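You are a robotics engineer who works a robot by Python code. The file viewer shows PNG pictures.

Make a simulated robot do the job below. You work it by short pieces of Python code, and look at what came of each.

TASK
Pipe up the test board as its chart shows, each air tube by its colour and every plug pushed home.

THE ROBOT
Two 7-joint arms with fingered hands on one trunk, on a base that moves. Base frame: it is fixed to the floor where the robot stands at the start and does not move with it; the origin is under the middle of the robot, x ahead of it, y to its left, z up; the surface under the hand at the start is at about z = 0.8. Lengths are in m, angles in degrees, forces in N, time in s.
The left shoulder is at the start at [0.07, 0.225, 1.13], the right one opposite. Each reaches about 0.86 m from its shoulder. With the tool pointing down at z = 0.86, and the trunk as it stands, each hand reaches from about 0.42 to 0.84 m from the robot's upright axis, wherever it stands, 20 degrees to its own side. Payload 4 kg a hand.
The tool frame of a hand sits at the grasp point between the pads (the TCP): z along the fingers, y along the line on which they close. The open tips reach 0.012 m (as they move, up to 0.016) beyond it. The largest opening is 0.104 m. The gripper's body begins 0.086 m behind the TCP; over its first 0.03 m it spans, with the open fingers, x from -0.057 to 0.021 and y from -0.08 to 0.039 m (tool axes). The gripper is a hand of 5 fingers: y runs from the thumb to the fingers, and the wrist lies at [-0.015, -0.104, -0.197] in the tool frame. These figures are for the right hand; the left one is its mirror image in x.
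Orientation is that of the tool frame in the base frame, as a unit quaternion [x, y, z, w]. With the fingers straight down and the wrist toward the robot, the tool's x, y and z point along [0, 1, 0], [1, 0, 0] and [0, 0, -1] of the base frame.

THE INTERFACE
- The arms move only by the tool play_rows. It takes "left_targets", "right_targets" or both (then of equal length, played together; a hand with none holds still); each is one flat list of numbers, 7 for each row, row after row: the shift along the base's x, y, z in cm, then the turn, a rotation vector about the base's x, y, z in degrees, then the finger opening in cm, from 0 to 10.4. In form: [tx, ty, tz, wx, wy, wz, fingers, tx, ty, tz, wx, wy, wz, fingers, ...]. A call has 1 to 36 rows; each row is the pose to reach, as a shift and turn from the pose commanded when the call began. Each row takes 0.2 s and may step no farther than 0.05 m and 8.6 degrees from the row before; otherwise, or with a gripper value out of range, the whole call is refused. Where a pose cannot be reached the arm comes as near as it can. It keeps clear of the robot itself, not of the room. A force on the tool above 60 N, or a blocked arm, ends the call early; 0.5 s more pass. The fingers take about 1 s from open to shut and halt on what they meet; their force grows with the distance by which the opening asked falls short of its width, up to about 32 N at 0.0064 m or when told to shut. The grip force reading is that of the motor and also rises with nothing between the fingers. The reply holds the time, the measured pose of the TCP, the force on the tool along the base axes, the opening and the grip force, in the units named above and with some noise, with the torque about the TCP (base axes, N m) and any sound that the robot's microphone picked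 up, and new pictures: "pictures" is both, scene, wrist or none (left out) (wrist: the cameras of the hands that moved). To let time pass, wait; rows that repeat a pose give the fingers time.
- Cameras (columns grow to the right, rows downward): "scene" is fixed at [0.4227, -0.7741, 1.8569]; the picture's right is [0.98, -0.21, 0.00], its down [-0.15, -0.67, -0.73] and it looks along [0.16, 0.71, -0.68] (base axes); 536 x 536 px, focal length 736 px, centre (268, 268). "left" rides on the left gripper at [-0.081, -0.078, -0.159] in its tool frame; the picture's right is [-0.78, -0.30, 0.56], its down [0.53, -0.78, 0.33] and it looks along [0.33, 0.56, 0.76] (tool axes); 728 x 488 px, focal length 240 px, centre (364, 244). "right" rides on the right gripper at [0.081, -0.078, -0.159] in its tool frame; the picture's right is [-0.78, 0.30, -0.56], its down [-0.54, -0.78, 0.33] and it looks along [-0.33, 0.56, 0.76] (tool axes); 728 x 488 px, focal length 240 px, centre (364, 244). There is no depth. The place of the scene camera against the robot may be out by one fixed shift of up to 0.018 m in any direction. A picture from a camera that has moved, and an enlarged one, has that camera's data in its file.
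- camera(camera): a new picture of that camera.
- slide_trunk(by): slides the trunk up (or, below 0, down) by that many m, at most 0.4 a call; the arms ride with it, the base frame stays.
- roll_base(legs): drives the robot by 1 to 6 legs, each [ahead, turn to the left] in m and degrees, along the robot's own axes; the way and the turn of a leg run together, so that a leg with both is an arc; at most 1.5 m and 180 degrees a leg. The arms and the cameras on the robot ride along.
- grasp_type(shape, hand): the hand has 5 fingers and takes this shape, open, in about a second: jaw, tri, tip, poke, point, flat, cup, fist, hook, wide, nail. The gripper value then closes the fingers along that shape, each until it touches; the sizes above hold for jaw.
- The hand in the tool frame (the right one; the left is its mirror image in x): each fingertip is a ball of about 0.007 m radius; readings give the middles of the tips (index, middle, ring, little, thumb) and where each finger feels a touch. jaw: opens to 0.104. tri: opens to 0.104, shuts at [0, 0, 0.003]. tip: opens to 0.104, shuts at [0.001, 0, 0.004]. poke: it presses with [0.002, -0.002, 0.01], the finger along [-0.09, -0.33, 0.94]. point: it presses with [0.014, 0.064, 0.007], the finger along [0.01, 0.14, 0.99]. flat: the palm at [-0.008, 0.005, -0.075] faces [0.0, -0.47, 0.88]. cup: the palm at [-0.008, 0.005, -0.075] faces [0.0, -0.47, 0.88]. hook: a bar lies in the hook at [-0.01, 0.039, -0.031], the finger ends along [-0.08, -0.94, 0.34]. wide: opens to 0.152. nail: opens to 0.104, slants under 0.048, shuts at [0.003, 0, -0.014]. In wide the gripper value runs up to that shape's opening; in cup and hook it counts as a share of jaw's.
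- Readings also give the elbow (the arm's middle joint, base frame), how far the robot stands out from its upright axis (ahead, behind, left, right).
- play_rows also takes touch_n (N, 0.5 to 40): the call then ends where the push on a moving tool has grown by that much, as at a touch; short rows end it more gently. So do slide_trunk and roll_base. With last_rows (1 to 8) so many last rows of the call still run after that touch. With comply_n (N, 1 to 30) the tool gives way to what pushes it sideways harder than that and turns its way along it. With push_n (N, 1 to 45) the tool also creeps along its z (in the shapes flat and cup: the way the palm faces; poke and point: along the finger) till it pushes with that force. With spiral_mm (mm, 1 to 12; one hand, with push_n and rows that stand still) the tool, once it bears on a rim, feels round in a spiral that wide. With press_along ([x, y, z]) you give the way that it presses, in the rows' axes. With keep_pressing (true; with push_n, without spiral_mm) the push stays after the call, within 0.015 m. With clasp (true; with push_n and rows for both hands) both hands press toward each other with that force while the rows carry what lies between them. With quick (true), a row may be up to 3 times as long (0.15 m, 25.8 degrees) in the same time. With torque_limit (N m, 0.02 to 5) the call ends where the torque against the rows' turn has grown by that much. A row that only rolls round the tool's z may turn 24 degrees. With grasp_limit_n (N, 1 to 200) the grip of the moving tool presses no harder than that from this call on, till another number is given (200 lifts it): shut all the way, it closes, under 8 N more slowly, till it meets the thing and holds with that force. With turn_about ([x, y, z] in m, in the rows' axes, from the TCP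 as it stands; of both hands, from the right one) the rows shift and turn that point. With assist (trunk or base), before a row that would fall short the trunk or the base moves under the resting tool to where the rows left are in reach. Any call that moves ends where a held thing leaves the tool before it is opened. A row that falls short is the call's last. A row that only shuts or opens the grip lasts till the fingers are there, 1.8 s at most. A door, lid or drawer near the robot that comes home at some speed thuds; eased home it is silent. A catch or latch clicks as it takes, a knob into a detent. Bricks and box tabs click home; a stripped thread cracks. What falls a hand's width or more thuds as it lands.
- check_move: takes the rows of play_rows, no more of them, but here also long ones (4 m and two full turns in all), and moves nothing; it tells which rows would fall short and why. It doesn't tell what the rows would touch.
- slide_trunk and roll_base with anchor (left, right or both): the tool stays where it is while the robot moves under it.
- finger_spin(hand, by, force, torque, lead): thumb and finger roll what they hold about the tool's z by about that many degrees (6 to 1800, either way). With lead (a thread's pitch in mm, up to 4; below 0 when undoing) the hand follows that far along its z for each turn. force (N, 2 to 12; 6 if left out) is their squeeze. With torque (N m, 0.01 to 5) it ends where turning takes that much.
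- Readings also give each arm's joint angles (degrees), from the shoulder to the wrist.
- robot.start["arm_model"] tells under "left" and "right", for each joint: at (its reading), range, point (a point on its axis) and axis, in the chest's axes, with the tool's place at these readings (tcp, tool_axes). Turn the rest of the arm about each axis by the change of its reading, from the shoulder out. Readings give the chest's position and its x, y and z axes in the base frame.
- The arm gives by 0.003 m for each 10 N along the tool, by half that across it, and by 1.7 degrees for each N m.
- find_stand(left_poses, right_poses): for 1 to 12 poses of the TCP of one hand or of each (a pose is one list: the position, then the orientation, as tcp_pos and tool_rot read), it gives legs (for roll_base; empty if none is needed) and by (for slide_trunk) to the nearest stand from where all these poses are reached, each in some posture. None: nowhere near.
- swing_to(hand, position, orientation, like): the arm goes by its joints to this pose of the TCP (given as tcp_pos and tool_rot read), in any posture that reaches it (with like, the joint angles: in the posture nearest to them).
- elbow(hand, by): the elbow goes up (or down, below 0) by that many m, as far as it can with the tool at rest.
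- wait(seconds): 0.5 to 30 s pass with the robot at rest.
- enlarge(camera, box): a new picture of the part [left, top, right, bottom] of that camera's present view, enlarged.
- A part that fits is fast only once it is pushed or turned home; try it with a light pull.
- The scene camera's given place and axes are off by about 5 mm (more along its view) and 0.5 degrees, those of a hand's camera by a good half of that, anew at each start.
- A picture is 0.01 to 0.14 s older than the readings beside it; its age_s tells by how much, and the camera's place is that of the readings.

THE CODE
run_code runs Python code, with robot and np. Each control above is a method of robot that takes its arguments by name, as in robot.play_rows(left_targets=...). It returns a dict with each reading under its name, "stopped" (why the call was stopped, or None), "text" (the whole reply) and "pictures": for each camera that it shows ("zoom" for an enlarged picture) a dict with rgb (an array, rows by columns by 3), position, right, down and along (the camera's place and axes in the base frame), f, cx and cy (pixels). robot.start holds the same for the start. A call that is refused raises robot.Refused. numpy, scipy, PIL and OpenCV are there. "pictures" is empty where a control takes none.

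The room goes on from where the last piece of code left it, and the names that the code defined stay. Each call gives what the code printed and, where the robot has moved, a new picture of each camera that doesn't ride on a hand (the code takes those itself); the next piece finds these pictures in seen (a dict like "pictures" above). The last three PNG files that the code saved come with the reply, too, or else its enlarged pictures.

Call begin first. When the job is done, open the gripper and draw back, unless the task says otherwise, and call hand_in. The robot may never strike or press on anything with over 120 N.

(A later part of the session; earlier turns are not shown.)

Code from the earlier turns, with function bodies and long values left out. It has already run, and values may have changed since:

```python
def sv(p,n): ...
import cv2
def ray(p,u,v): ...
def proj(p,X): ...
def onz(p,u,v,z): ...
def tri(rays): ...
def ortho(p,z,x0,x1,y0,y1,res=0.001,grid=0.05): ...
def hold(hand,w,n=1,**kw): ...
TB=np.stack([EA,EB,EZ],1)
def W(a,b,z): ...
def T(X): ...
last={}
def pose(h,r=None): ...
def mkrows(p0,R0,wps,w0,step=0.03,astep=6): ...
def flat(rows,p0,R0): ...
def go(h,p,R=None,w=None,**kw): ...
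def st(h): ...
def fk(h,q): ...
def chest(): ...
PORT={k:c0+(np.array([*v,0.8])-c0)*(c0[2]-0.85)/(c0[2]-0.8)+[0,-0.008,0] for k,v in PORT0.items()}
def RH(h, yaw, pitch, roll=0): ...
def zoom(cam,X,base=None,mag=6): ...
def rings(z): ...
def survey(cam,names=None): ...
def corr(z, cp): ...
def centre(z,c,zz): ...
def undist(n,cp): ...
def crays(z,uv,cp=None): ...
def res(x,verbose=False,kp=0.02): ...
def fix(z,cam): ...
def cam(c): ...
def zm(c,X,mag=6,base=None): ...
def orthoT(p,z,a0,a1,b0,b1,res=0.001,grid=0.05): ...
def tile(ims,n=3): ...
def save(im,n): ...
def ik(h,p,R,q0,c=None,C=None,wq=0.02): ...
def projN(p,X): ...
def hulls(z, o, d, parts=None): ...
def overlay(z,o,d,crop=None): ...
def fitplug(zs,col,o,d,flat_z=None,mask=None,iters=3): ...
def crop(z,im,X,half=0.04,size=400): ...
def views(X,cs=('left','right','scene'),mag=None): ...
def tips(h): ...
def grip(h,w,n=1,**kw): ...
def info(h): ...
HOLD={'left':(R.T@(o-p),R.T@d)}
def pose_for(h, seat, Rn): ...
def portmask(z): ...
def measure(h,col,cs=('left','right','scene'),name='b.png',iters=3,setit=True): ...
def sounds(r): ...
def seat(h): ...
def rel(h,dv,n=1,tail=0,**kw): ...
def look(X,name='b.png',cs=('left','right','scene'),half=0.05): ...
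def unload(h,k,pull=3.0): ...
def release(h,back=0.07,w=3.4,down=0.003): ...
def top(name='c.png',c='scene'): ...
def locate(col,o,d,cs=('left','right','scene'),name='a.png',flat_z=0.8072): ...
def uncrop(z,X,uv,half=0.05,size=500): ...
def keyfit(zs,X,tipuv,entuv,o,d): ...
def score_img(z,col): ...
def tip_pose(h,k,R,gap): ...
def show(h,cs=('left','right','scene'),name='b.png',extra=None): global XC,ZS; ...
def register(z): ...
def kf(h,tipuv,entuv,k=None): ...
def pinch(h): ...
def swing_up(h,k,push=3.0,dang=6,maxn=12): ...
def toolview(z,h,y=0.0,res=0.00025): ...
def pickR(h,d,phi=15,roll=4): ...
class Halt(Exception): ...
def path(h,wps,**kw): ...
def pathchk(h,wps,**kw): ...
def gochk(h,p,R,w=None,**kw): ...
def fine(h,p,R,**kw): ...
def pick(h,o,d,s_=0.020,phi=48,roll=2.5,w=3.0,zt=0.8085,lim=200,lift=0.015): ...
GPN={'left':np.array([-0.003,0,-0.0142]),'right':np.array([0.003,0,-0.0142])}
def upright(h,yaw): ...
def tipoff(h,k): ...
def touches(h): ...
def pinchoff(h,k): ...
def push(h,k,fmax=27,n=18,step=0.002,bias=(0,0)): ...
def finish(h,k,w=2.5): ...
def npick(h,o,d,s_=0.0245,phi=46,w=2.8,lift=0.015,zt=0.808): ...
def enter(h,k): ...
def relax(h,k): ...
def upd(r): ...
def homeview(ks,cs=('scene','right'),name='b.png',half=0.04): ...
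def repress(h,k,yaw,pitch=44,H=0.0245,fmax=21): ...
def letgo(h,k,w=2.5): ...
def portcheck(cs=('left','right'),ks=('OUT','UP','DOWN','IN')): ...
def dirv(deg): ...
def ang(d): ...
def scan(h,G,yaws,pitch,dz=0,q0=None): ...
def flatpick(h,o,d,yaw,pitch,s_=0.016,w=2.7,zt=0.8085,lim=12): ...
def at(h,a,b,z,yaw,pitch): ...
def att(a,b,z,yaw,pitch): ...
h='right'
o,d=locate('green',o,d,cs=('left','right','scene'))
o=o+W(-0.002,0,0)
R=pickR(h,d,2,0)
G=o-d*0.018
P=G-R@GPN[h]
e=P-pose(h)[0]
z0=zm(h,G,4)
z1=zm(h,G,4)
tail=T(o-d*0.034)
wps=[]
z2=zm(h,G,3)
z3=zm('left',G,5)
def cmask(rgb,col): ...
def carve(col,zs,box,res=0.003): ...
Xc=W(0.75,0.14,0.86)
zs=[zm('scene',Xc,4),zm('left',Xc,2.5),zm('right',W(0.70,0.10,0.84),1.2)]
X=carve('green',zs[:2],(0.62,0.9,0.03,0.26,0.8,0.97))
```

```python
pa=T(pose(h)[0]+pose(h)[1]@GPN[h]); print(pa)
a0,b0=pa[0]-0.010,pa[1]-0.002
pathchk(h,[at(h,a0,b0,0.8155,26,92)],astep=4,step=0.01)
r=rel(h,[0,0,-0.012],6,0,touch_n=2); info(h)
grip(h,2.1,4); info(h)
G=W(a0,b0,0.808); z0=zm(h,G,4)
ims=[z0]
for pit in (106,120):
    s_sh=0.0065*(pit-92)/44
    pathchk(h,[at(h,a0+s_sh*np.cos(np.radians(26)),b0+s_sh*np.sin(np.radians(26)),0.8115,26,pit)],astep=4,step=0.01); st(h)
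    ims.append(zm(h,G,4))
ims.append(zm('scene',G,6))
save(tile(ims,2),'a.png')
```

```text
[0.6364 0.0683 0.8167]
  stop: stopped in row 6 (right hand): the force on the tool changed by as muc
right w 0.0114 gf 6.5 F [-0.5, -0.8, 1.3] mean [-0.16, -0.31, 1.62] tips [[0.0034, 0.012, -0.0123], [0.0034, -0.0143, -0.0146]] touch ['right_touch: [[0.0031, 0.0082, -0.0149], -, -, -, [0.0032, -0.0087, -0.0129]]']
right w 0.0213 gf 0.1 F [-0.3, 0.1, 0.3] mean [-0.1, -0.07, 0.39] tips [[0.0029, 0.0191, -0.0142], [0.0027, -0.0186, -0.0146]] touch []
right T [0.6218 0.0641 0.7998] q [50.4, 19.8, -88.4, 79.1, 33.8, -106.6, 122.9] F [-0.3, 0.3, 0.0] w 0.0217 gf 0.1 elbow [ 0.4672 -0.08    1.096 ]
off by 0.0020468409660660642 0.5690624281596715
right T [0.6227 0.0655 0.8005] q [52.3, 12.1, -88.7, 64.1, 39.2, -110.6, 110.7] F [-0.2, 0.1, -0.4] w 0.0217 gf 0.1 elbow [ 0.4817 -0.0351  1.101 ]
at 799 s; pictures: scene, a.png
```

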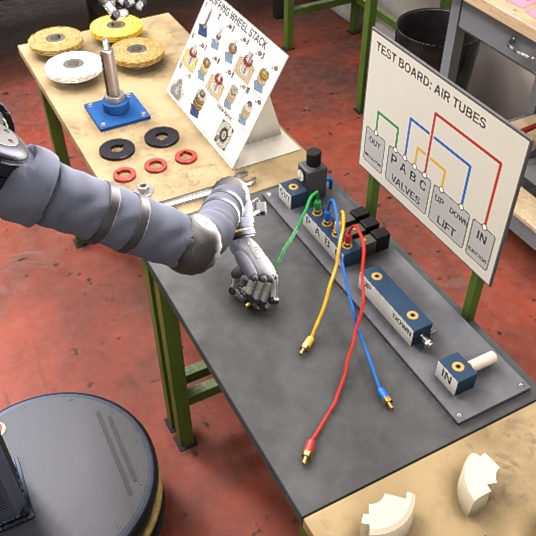

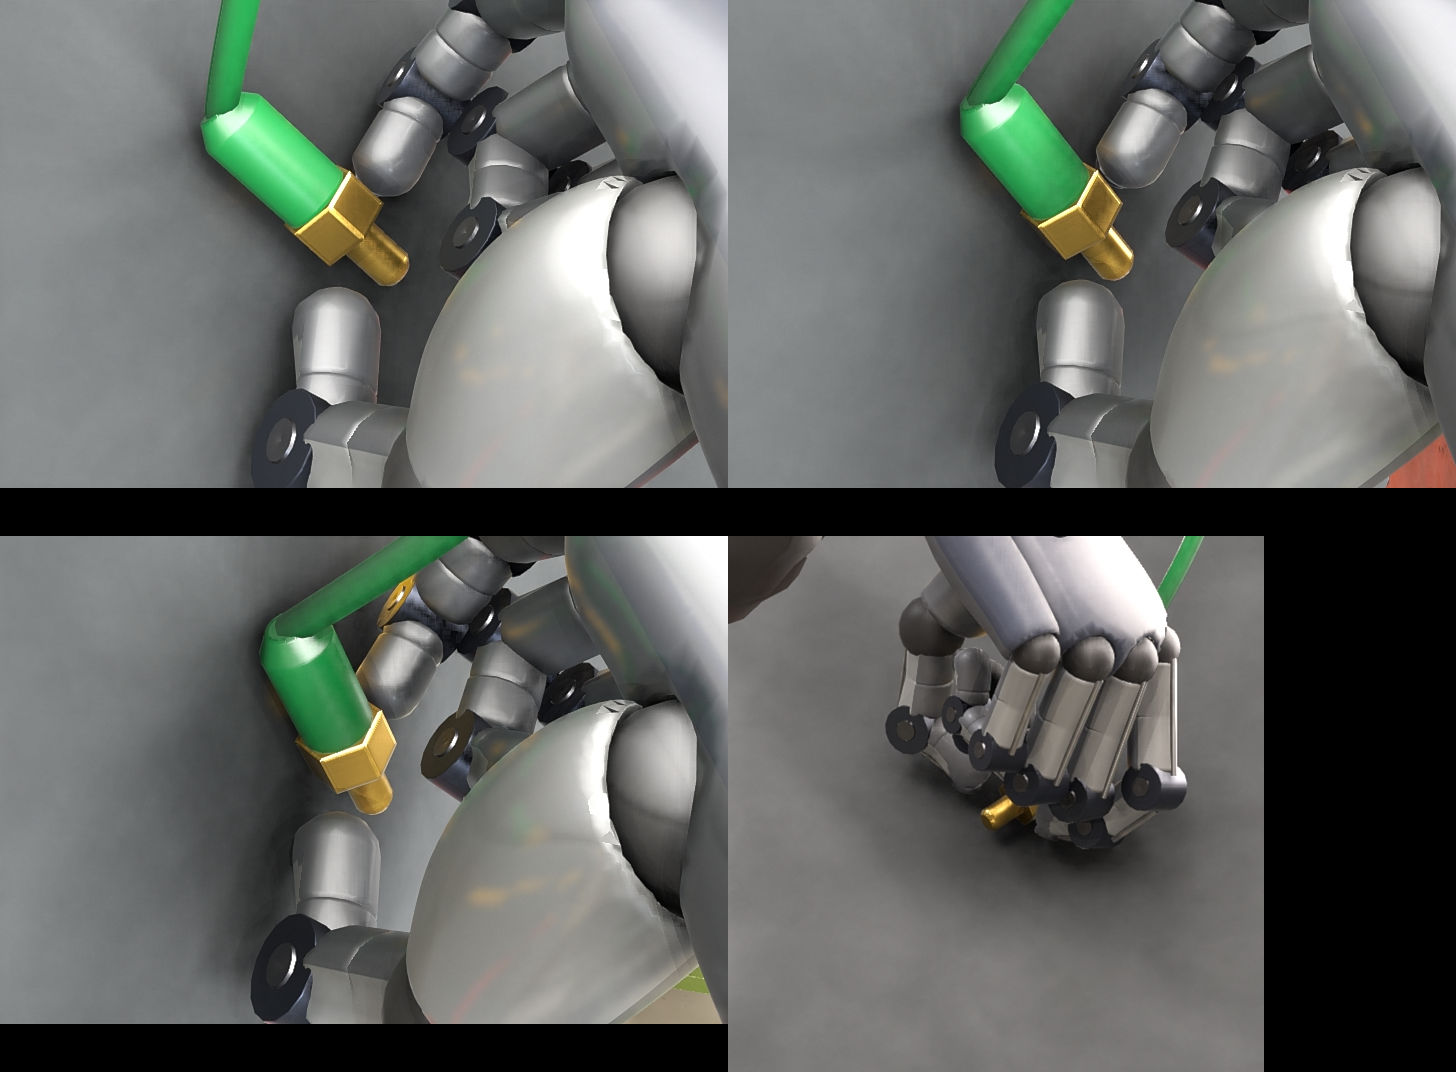

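```python
grip(h,2.7,3)
pa=pose(h)[0]+pose(h)[1]@GPN[h]; o0=pa+W(0.001,-0.002,0); o0[2]=0.8072
o,d=locate('green',o0,dirv(-162),cs=('right',))
print(ang(d), 'pinch',T(pa))
```

```text
lying seat [0.6318 0.0667 0.8072] dir [-0.9644 -0.2645  0.    ] score 420
-164.66028487681942 pinch [0.6312 0.0694 0.8112]
at 800 s; pictures: scene, a.png
```

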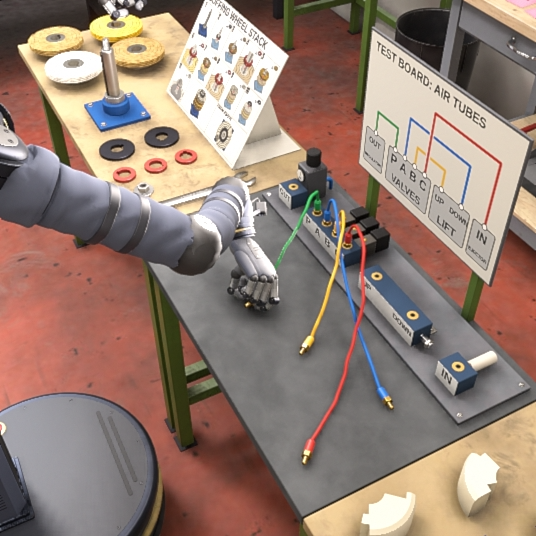

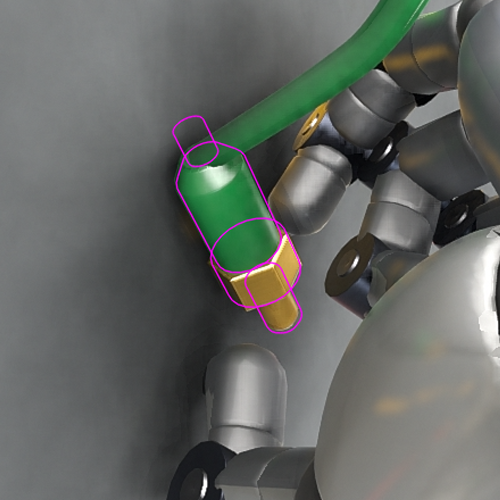

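```python
G=T(o-d*0.0245); print(G)
pathchk(h,[at(h,(G[0]+0.631)/2,(G[1]+0.0685)/2,0.8115,25,122),at(h,G[0],G[1],0.8115,24,126)],astep=3,step=0.006); st(h)
z0=zm(h,W(*G),4)
pathchk(h,[at(h,G[0],G[1],0.8115,24,136)],astep=3,step=0.006); st(h)
z1=zm(h,W(*G),4); save(tile([z0,z1,zm('scene',W(*G),5),cam(h)],2),'b.png')
o,d=locate('green',o,d,cs=('right',)); print(ang(d),T(o-d*0.0245),T(pose(h)[0]+pose(h)[1]@GPN[h]))
```

```text
[0.6555 0.0732 0.8072]
off by 0.003200708907279589 0.12876819449431465
right T [0.6447 0.0702 0.8045] q [54.6, 3.2, -88.8, 45.6, 40.6, -109.9, 101.7] F [0.0, 0.4, 0.4] w 0.0268 gf 0.0 elbow [0.495  0.0157 1.1116]
off by 0.003001449979513045 0.4361096725960057
right T [0.6432 0.0658 0.8023] q [54.9, -12.0, -90.9, 13.3, 40.4, -104.5, 85.0] F [0.0, 0.1, 1.1] w 0.0268 gf 0.1 elbow [0.4863 0.1007 1.1179]
lying seat [0.6322 0.0589 0.8072] dir [-0.7948 -0.6069  0.    ] score 161
-142.63645320467444 [0.6517 0.0738 0.8072] [0.6545 0.0711 0.81  ]
at 803 s; pictures: scene, b.png, a.png
```

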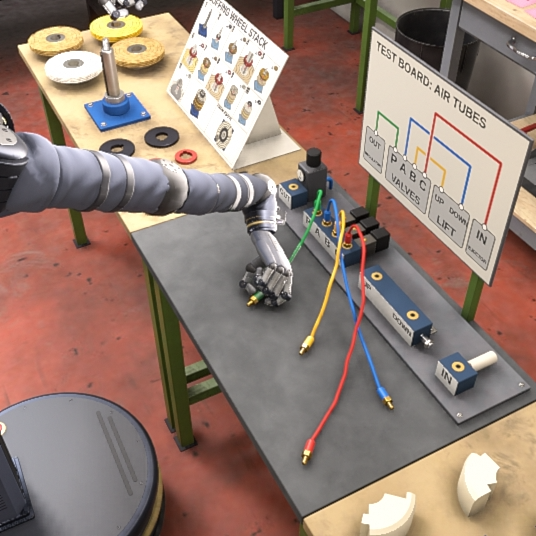

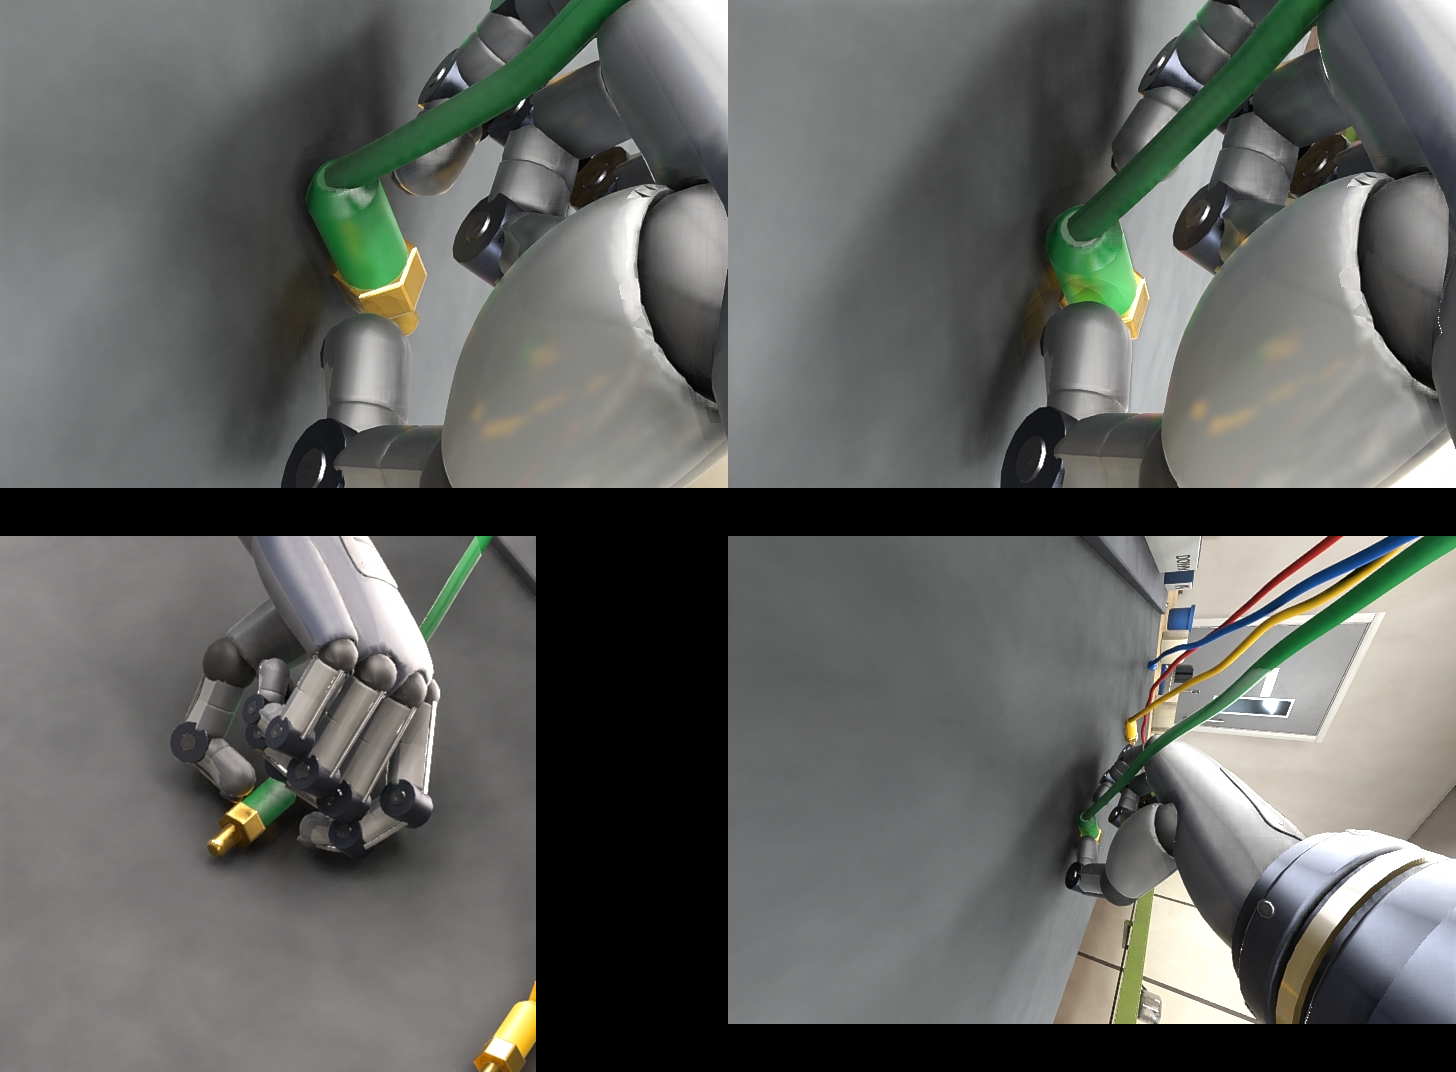

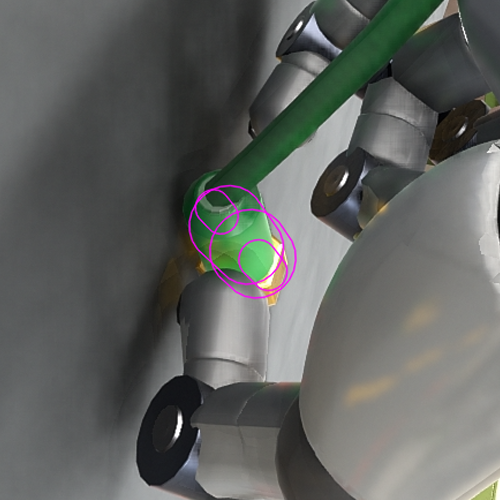

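```python
o,d=locate('green',W(0.630,0.066,0.8072),dirv(-160),cs=('right','scene')); print(ang(d),T(o-d*0.0245),T(pose(h)[0]+pose(h)[1]@GPN[h]))
print(np.round(tips(h)[[0,4]],4))
```

```text
lying seat [0.6367 0.0682 0.8072] dir [-0.8991 -0.4377  0.    ] score 420
-154.041886483302 [0.6587 0.0789 0.8072] [0.6546 0.0712 0.81  ]
[[0.6618 0.0509 0.8094]
 [0.6458 0.0915 0.811 ]]
at 804 s; pictures: scene, a.png
```

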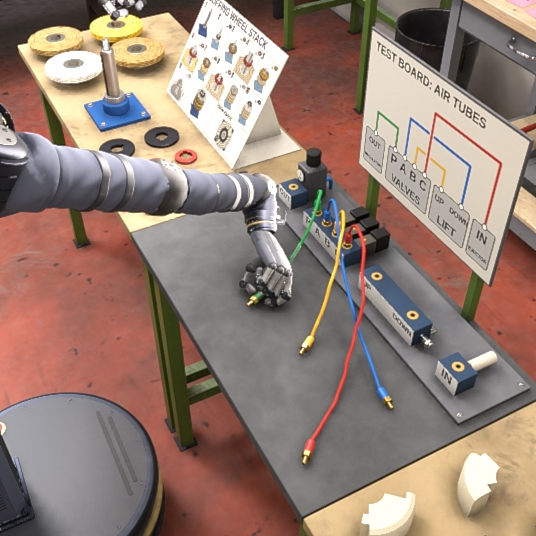

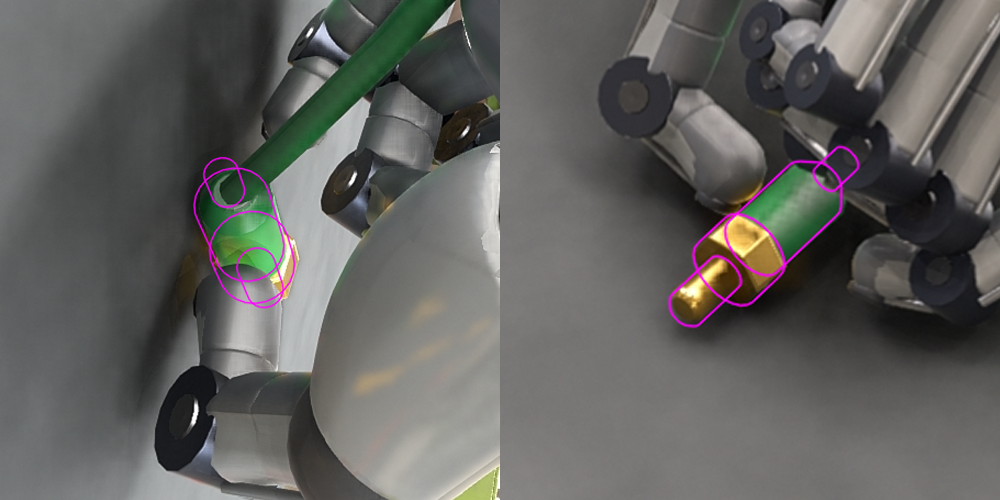

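```python
p0,R0=pose(h)
upd(robot.slide_trunk(by=-0.02,anchor='right')); st(h)
P,R=at(h,0.6568,0.0765,0.811,25,136)
fine(h,P,R); st(h)
o,d=locate('green',o,d,cs=('right','scene'),name='b.png'); print(ang(d),T(o-d*0.0245),T(pose(h)[0]+pose(h)[1]@GPN[h]))
```

```text
right T [0.644  0.0668 0.8023] q [56.6, -4.9, -91.4, 28.8, 43.0, -111.4, 90.0] F [-0.4, 0.0, 0.6] w 0.0268 gf 0.1 elbow [0.4979 0.0609 1.1011]
right T [0.6452 0.0708 0.8052] q [56.7, -4.8, -91.5, 30.2, 42.5, -111.9, 90.4] F [0.8, 0.4, 0.6] w 0.0268 gf 0.0 elbow [0.4989 0.0614 1.103 ]
lying seat [0.6431 0.0722 0.8072] dir [-0.7731 -0.6343  0.    ] score 397
-140.63182088250366 [0.6621 0.0878 0.8072] [0.6565 0.0765 0.8129]
at 807 s; pictures: scene, b.png
```

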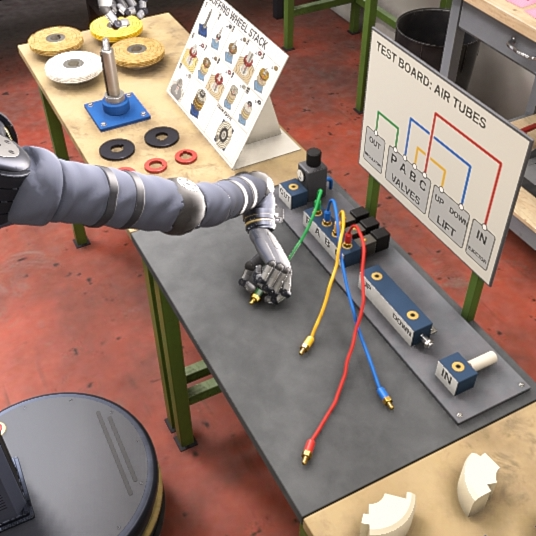

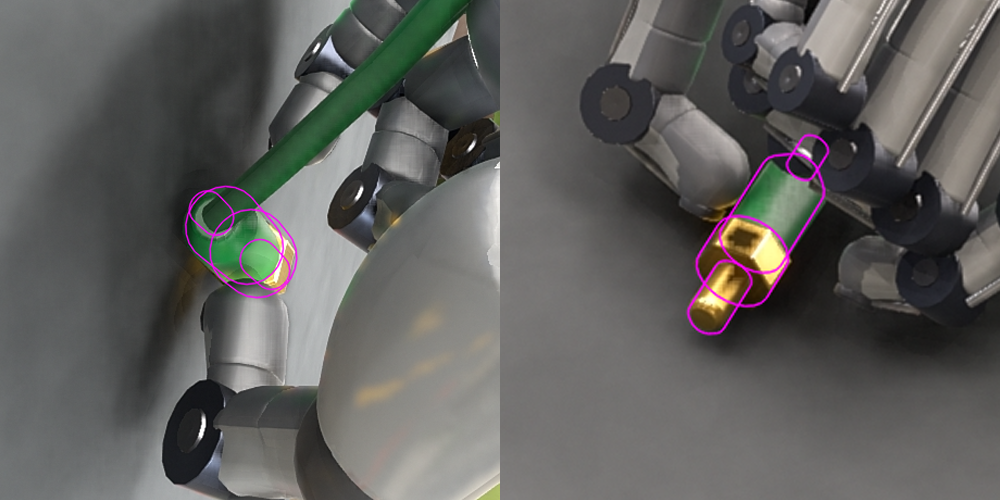

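```python
pathchk(h,[at(h,0.6568,0.0765,0.8115,25,125)],astep=3,step=0.006); st(h)
o,d=locate('green',o,dirv(-155),cs=('right','scene'),name='b.png'); print(ang(d),T(o-d*0.0245),T(pose(h)[0]+pose(h)[1]@GPN[h]))
save(zm(h,o,2),'a.png')
```

```text
off by 0.0032665475765588986 0.24411082042635035
right T [0.6501 0.0708 0.8025] q [56.0, 5.2, -88.6, 50.8, 41.0, -111.8, 102.9] F [-0.3, -1.0, 0.5] w 0.0268 gf 0.0 elbow [0.4995 0.0016 1.0955]
lying seat [0.6462 0.0739 0.8072] dir [-0.8328 -0.5536  0.    ] score 402
-146.38752932096318 [0.6666 0.0875 0.8072] [0.6595 0.0754 0.8123]
at 809 s; pictures: scene, b.png, a.png
```

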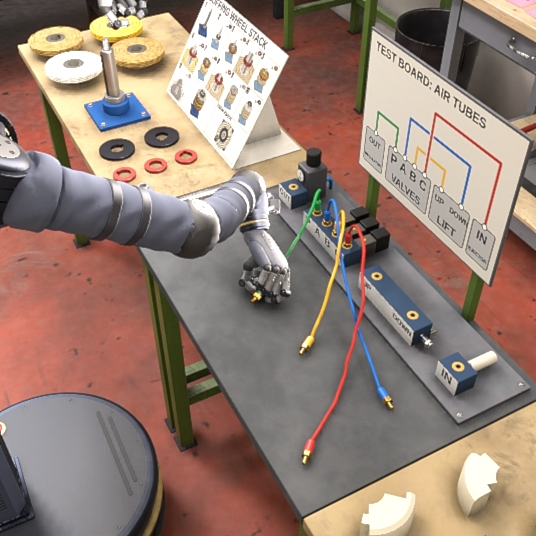

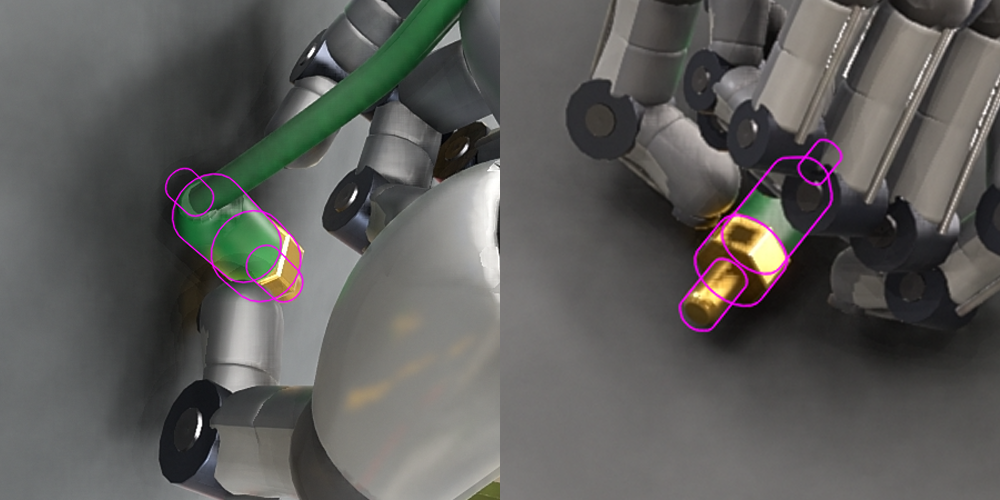

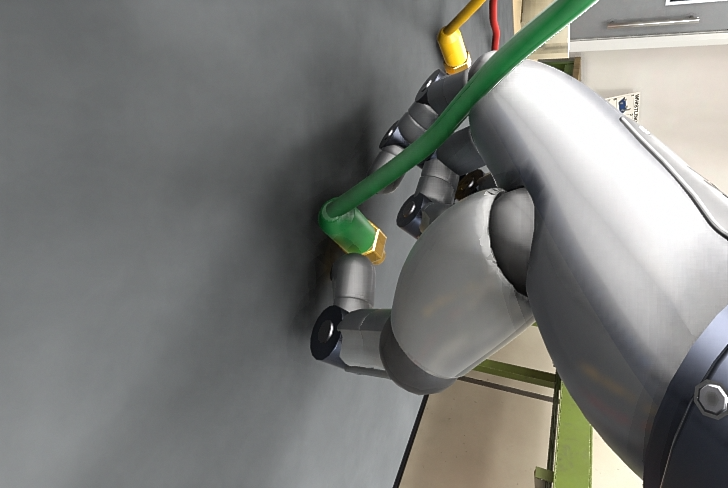

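```python
pa=T(pose(h)[0]+pose(h)[1]@GPN[h])
rel(h,W(0.003,0.0055,-0.001),3,2)
o,d=locate('green',o,d,cs=('right','scene'),name='b.png'); pa=pose(h)[0]+pose(h)[1]@GPN[h]; print(ang(d),'s',(o-pa)@d,T(pa))
r=rel(h,[0,0,-0.008],10,0,touch_n=2.5); print('tips',np.round(tips(h)[[0,4]],4).tolist())
G=pose(h)[0]+pose(h)[1]@GPN[h]; z0=zm(h,G,4)
o,d=locate('green',o,d,cs=('right','scene'),name='b.png'); pa=pose(h)[0]+pose(h)[1]@GPN[h]; print(ang(d),'s',(o-pa)@d,T(pa))
```

```text
lying seat [0.6469 0.074  0.8072] dir [-0.8379 -0.5458  0.    ] score 444
-146.92355324588544 s 0.015102381529352771 [0.6603 0.0811 0.8113]
  stop: stopped in row 6 (right hand): the force on the tool changed by as muc
tips [[0.6671, 0.0628, 0.8082], [0.6494, 0.1019, 0.8085]]
lying seat [0.6458 0.0744 0.8072] dir [-0.8004 -0.5994  0.    ] score 445
-143.17165530964616 s 0.014947265760543473 [0.6589 0.0819 0.8076]
at 813 s; pictures: scene, b.png
```

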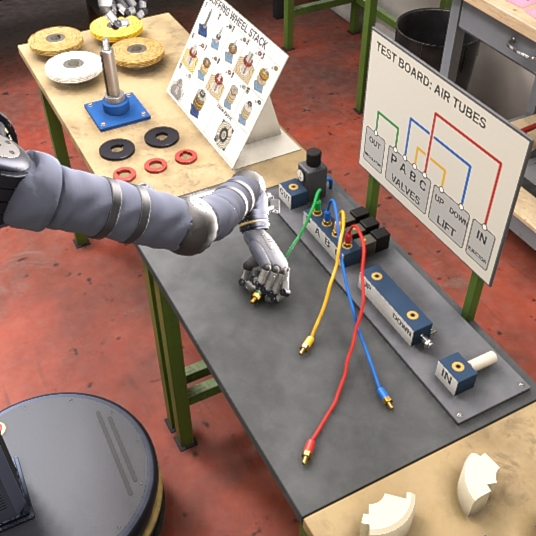

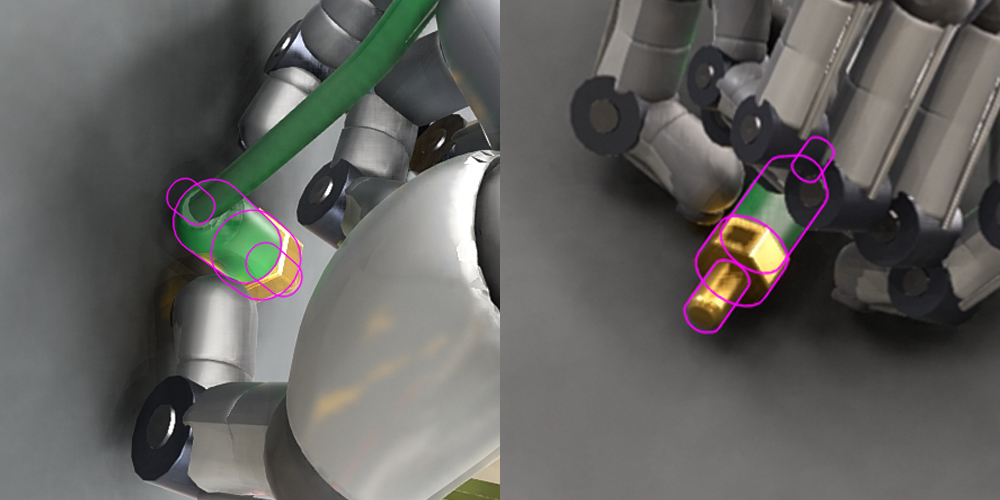

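```python
rel(h,W(0,0,0.003),2,1)
rel(h,W(0.0075,0.003,0),4,2)
r=rel(h,[0,0,-0.006],8,0,touch_n=2.5); print('tips',np.round(tips(h)[[0,4]],4).tolist())
o,d=locate('green',o,d,cs=('right','scene'),name='b.png'); pa=pose(h)[0]+pose(h)[1]@GPN[h]; print(ang(d),'s',(o-pa)@d,T(pa))
```

```text
stop: stopped in row 6 (right hand): the force on the tool changed by as muc
tips [[0.6753, 0.0655, 0.809], [0.6576, 0.1046, 0.8093]]
lying seat [0.6537 0.0796 0.8072] dir [-0.7924 -0.61    0.    ] score 398
-142.41037103116085 s 0.013579417685315665 [0.6671 0.0845 0.8084]
at 817 s; pictures: scene, b.png
```

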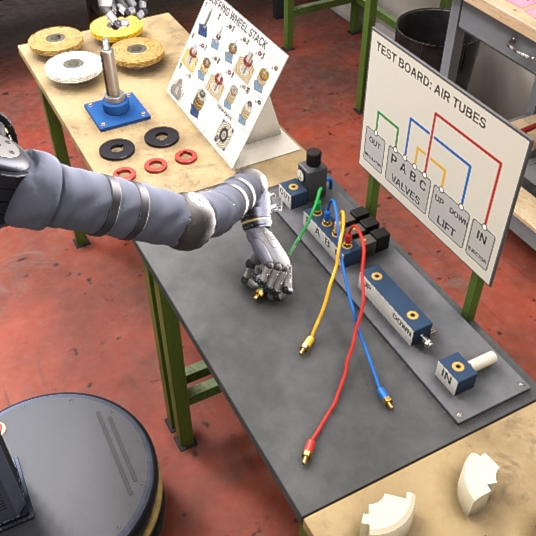

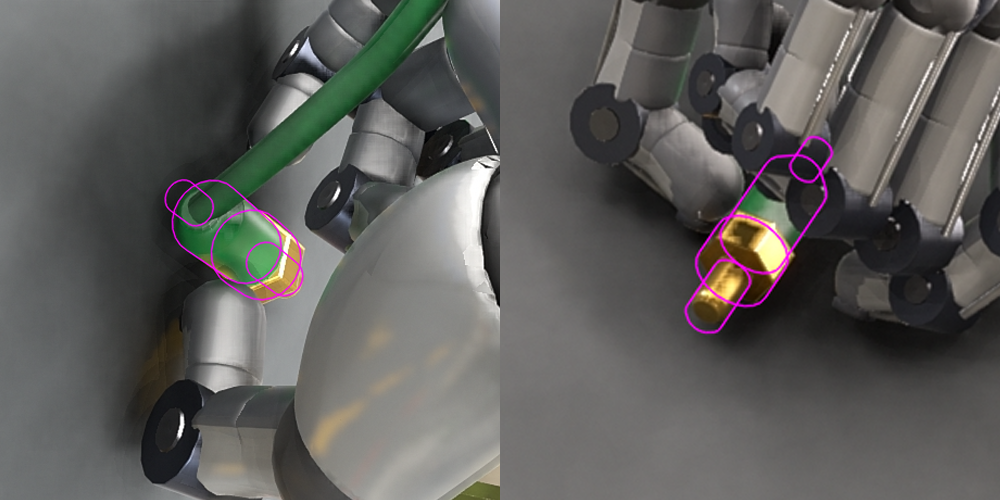

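```python
G=pose(h)[0]+pose(h)[1]@GPN[h]; z0=zm(h,G,4)
grip(h,0,5,grasp_limit_n=6,push_n=3,press_along=[0,0,-1]); info(h); z1=zm(h,G,4); print('tips',np.round(tips(h)[[0,4]],4).tolist())
grip(h,0,3,grasp_limit_n=200); info(h); z2=zm(h,G,4)
a_=np.radians(28); dl=np.array([-np.cos(a_),0,np.sin(a_)])
HOLD[h]=(GPN[h]+[0,-0.001,0]+dl*0.015,dl)
r=rel(h,[0,0,0.015],4,2); info(h); z3=zm(h,G+[0,0,0.015],4)
save(tile([z0,z1,z2,z3],2),'a.png')
show(h,('right','scene'))
```

```text
right w 0.0117 gf 5.9 F [-0.6, -0.2, 3.5] mean [-0.03, -0.71, 3.36] tips [[0.0042, 0.0099, -0.0131], [0.0026, -0.0165, -0.0153]] touch ['right_touch: [[0.0042, 0.0064, -0.0103], -, -, -, [0.0053, -0.0117, -0.014]]']
tips [[0.672, 0.0761, 0.8074], [0.6608, 0.1, 0.8101]]
right w 0.007 gf 31.4 F [-0.6, 0.1, 4.8] mean [-0.68, 0.11, 4.14] tips [[0.0037, 0.0108, -0.0134], [0.0035, -0.0154, -0.015]] touch ['right_touch: [[0.001, 0.0059, -0.0109], -, -, -, [0.005, -0.0099, -0.0133]]']
right w 0.0065 gf 15.0 F [0.1, -0.6, 0.6] mean [0.02, -0.05, -0.17] tips [[0.0034, 0.01, -0.0112], [0.0035, -0.0141, -0.0143]] touch ['right_touch: [[0.0018, 0.0051, -0.0118], -, -, -, [0.0048, -0.0104, -0.0125]]']
model seat [0.6538 0.0783 0.8246] dir [-0.901  -0.4169  0.1201]
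at 822 s; pictures: scene, a.png, b.png
```

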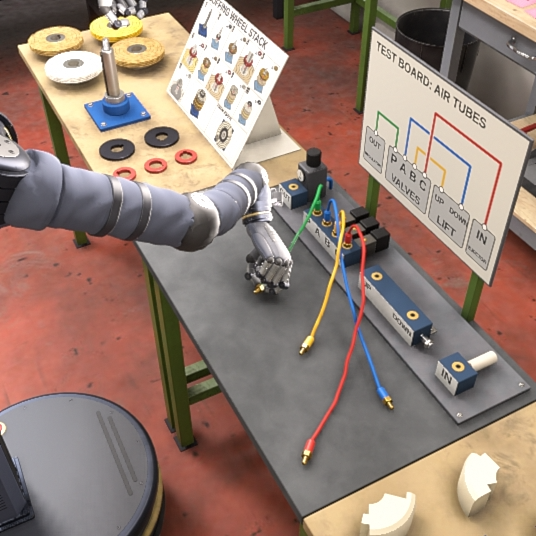

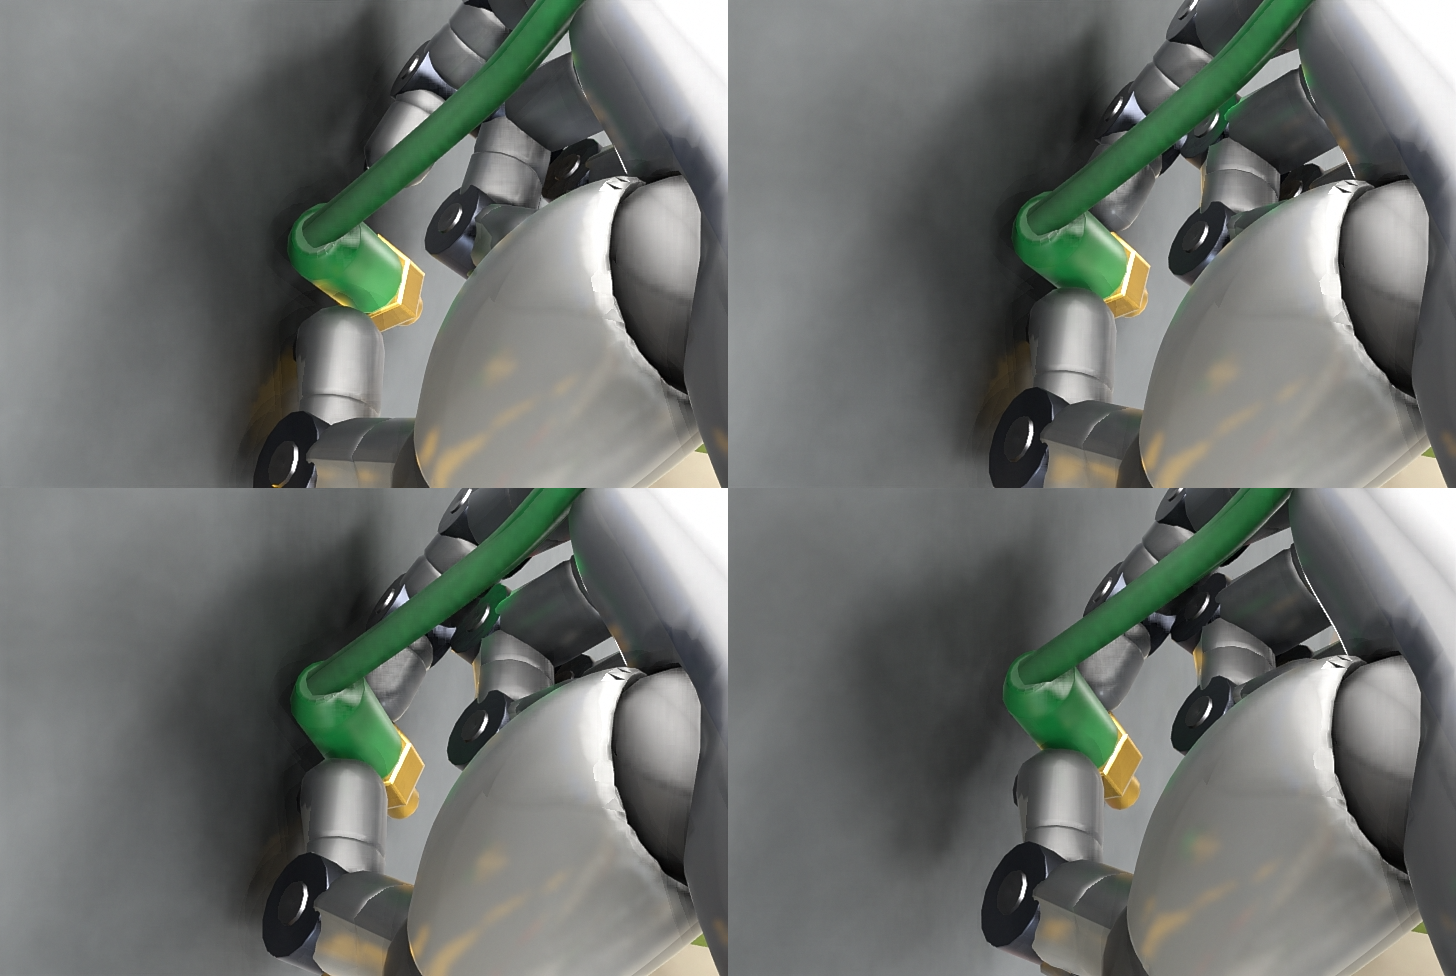

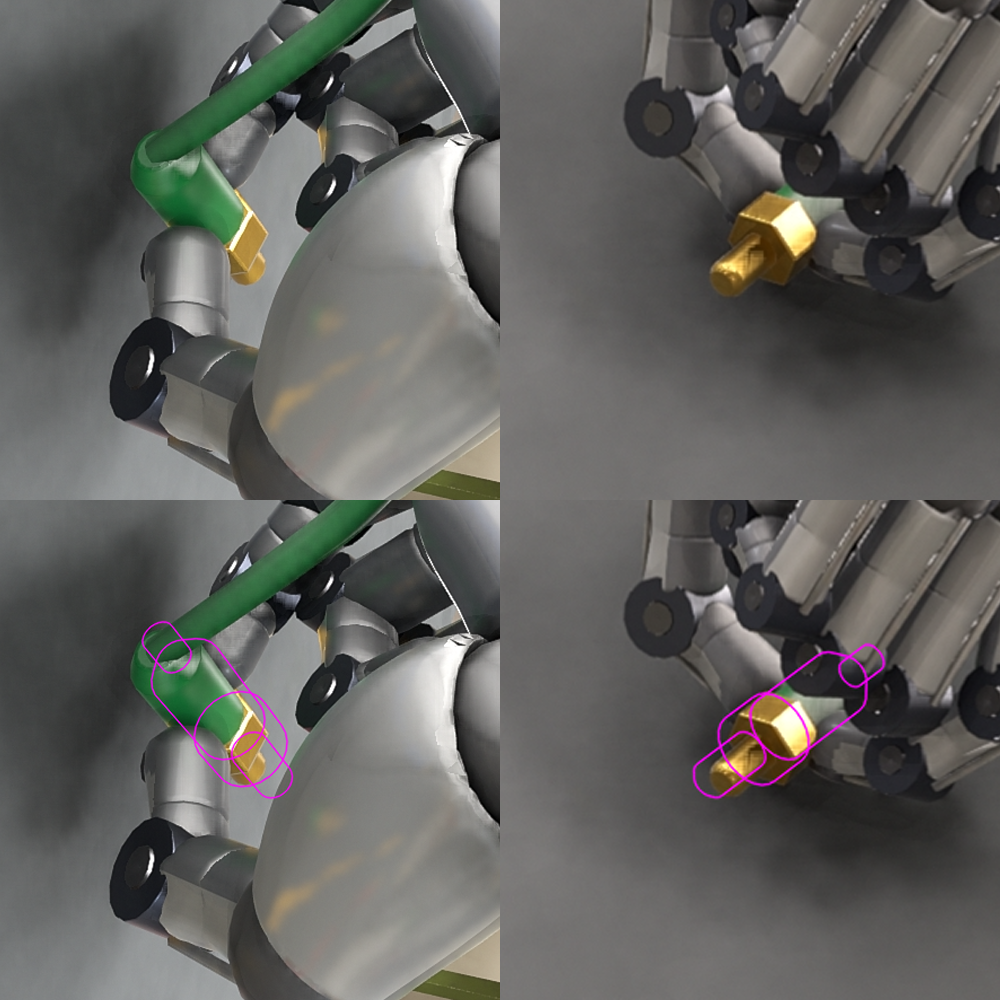

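```python
pathchk(h,[at(h,0.68,0.10,0.87,30,112),at(h,0.70,0.13,0.91,35,85)],astep=5,step=0.02); st(h)
upd(robot.slide_trunk(by=-0.10,anchor='right')); st(h); st('left'); print(chest()[0])
pathchk(h,[at(h,0.73,0.19,0.92,35,55),at(h,0.77,0.26,0.92,30,32)],astep=5,step=0.02); st(h)
show(h)
save(cam('left')['rgb'],'a.png')
```

```text
right T [0.6974 0.1289 0.8972] q [61.2, 21.9, -86.9, 94.1, 30.0, -103.2, 126.4] F [-0.3, 0.7, -0.4] w 0.0065 gf 14.7 elbow [ 0.497  -0.092   1.1343]
right T [0.6989 0.1287 0.8957] q [69.1, 23.3, -81.1, 101.7, 37.8, -113.3, 123.6] F [-0.2, -0.6, -0.3] w 0.0065 gf 14.3 elbow [ 0.5165 -0.0982  1.0769]
left T [0.6202 0.5594 1.0788] q [110.3, 97.9, -99.0, 133.9, 71.0, -54.6, 84.6] F [-0.2, 0.0, -0.9] w 0.0261 gf 0.1 elbow [0.2112 0.7948 1.1716]
[0.0886 0.2743 1.1836]
off by 0.0020062967750102733 0.39747339554492517
right T [0.7777 0.2655 0.9114] q [57.0, 11.9, -83.3, 94.4, -7.2, -91.5, 158.2] F [-0.1, -0.4, -0.4] w 0.0066 gf 13.4 elbow [ 0.4976 -0.0339  1.0046]
model seat [0.7674 0.2609 0.9063] dir [-0.0587 -0.0375 -0.9976]
at 830 s; pictures: scene, b.png, a.png
```

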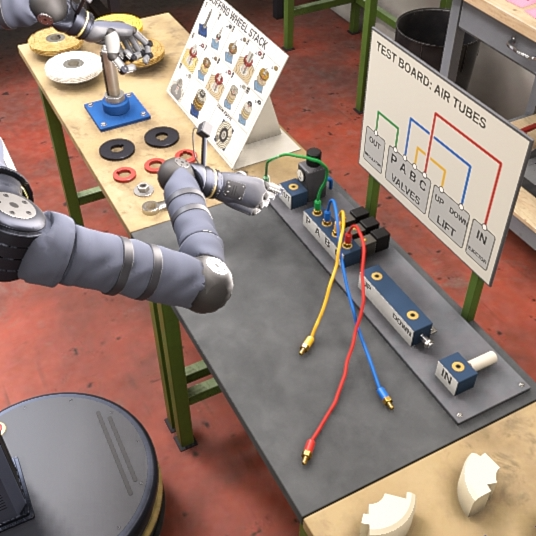

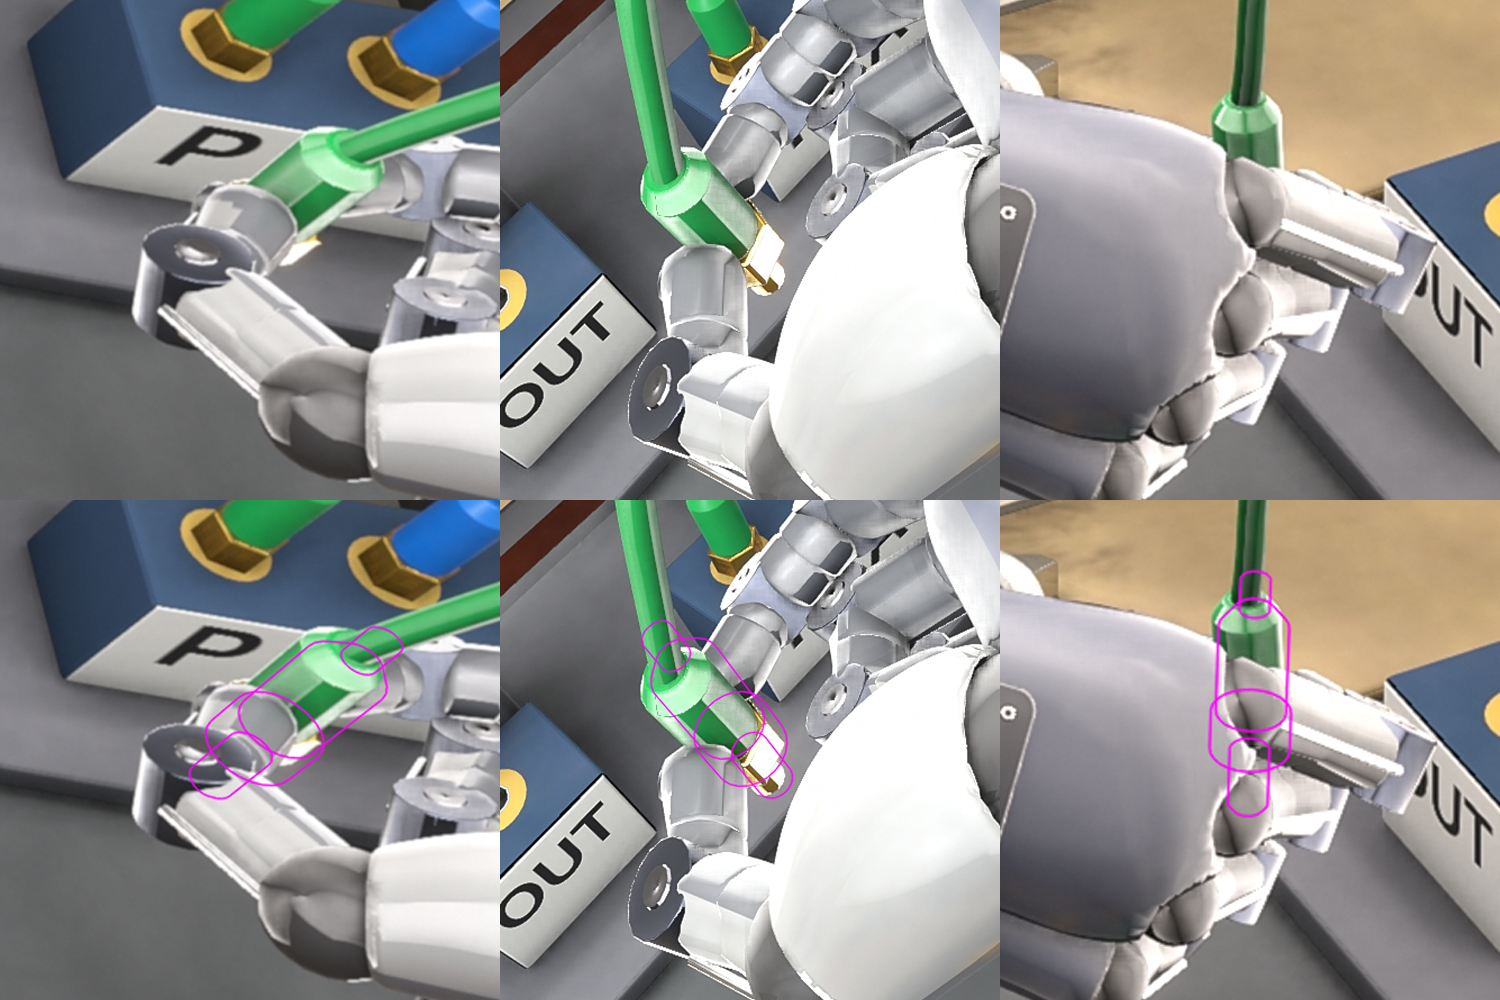

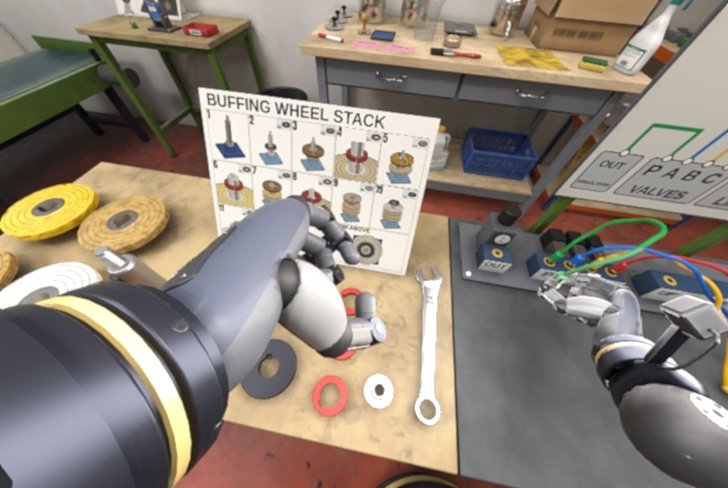

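```python
ql=np.array(last['left_joint angles'])
for (a,b,z,y,pt) in [(0.62,0.56,0.92,-62,25),(0.64,0.56,0.90,-55,20),(0.66,0.55,0.90,-50,15)]:
    R=RH('left',y,pt); q,e,el=ik('left',W(a,b,z),R,ql)
    print(round(e,1),np.round(q),el.round(2),'cam',T(W(a,b,z)+R@np.array([-0.081,-0.078,-0.159])).round(2),'wrist',T(W(a,b,z)+R@np.array([0.015,-0.104,-0.197])).round(2))
    print(path('left',[(W(a,b,z),R)],check=True)[:200])
p,R=pose(h); Rn=RH('right',22,28); Pn=PORT['OUT']+[0,0,0.015]-Rn@GPN[h]
print('right wrist at OUT',T(Pn+Rn@np.array([-0.015,-0.104,-0.197])),'cam',T(Pn+Rn@np.array([0.081,-0.078,-0.159])))
print(ik(h,Pn,Rn,np.array(last['right_joint angles'])))
```

```text
0.1 [  87.   95. -128.  120.  103.   17.   43.] [0.22 0.8  1.17] cam [0.5  0.62 1.06] wrist [0.44 0.67 0.99]
left hand would fall short: row 3 (row 3: joint 3 at its end (1 is at the shoulder); short by 0.022 m and 4.0 degrees; another posture of the arm reaches the last pose; with assist the robot looks for
36.9 [ 112.   96. -147.  124.  -22.  -17.  172.] [0.22 0.8  1.16] cam [0.51 0.61 1.03] wrist [0.45 0.66 0.95]
left hand would fall short: row 4 (row 4: joint 3, 7 at its end (1 is at the shoulder); short by 0.042 m and 8.0 degrees; another posture of the arm reaches the last pose; with assist the robot looks 
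55.3 [ 113.   92. -147.  125.  -15.  -23.  172.] [0.24 0.8  1.17] cam [0.52 0.6  1.02] wrist [0.46 0.63 0.94]
left hand would fall short: row 3, 4 (row 3: joint 3, 7 at its end (1 is at the shoulder); short by 0.012 m and 2.0 degrees; another posture of the arm reaches the last pose; with assist the robot loo
right wrist at OUT [0.6641 0.3443 0.9341] cam [0.7468 0.3496 1.001 ]
(array([ 57.6441, -10.4811, -84.3691,  48.0776, -11.8957, -74.6825, 169.889 ]), np.float64(0.017231299116975605), array([0.4983, 0.0934, 1.0121]))
at 830 s; pictures: scene
```

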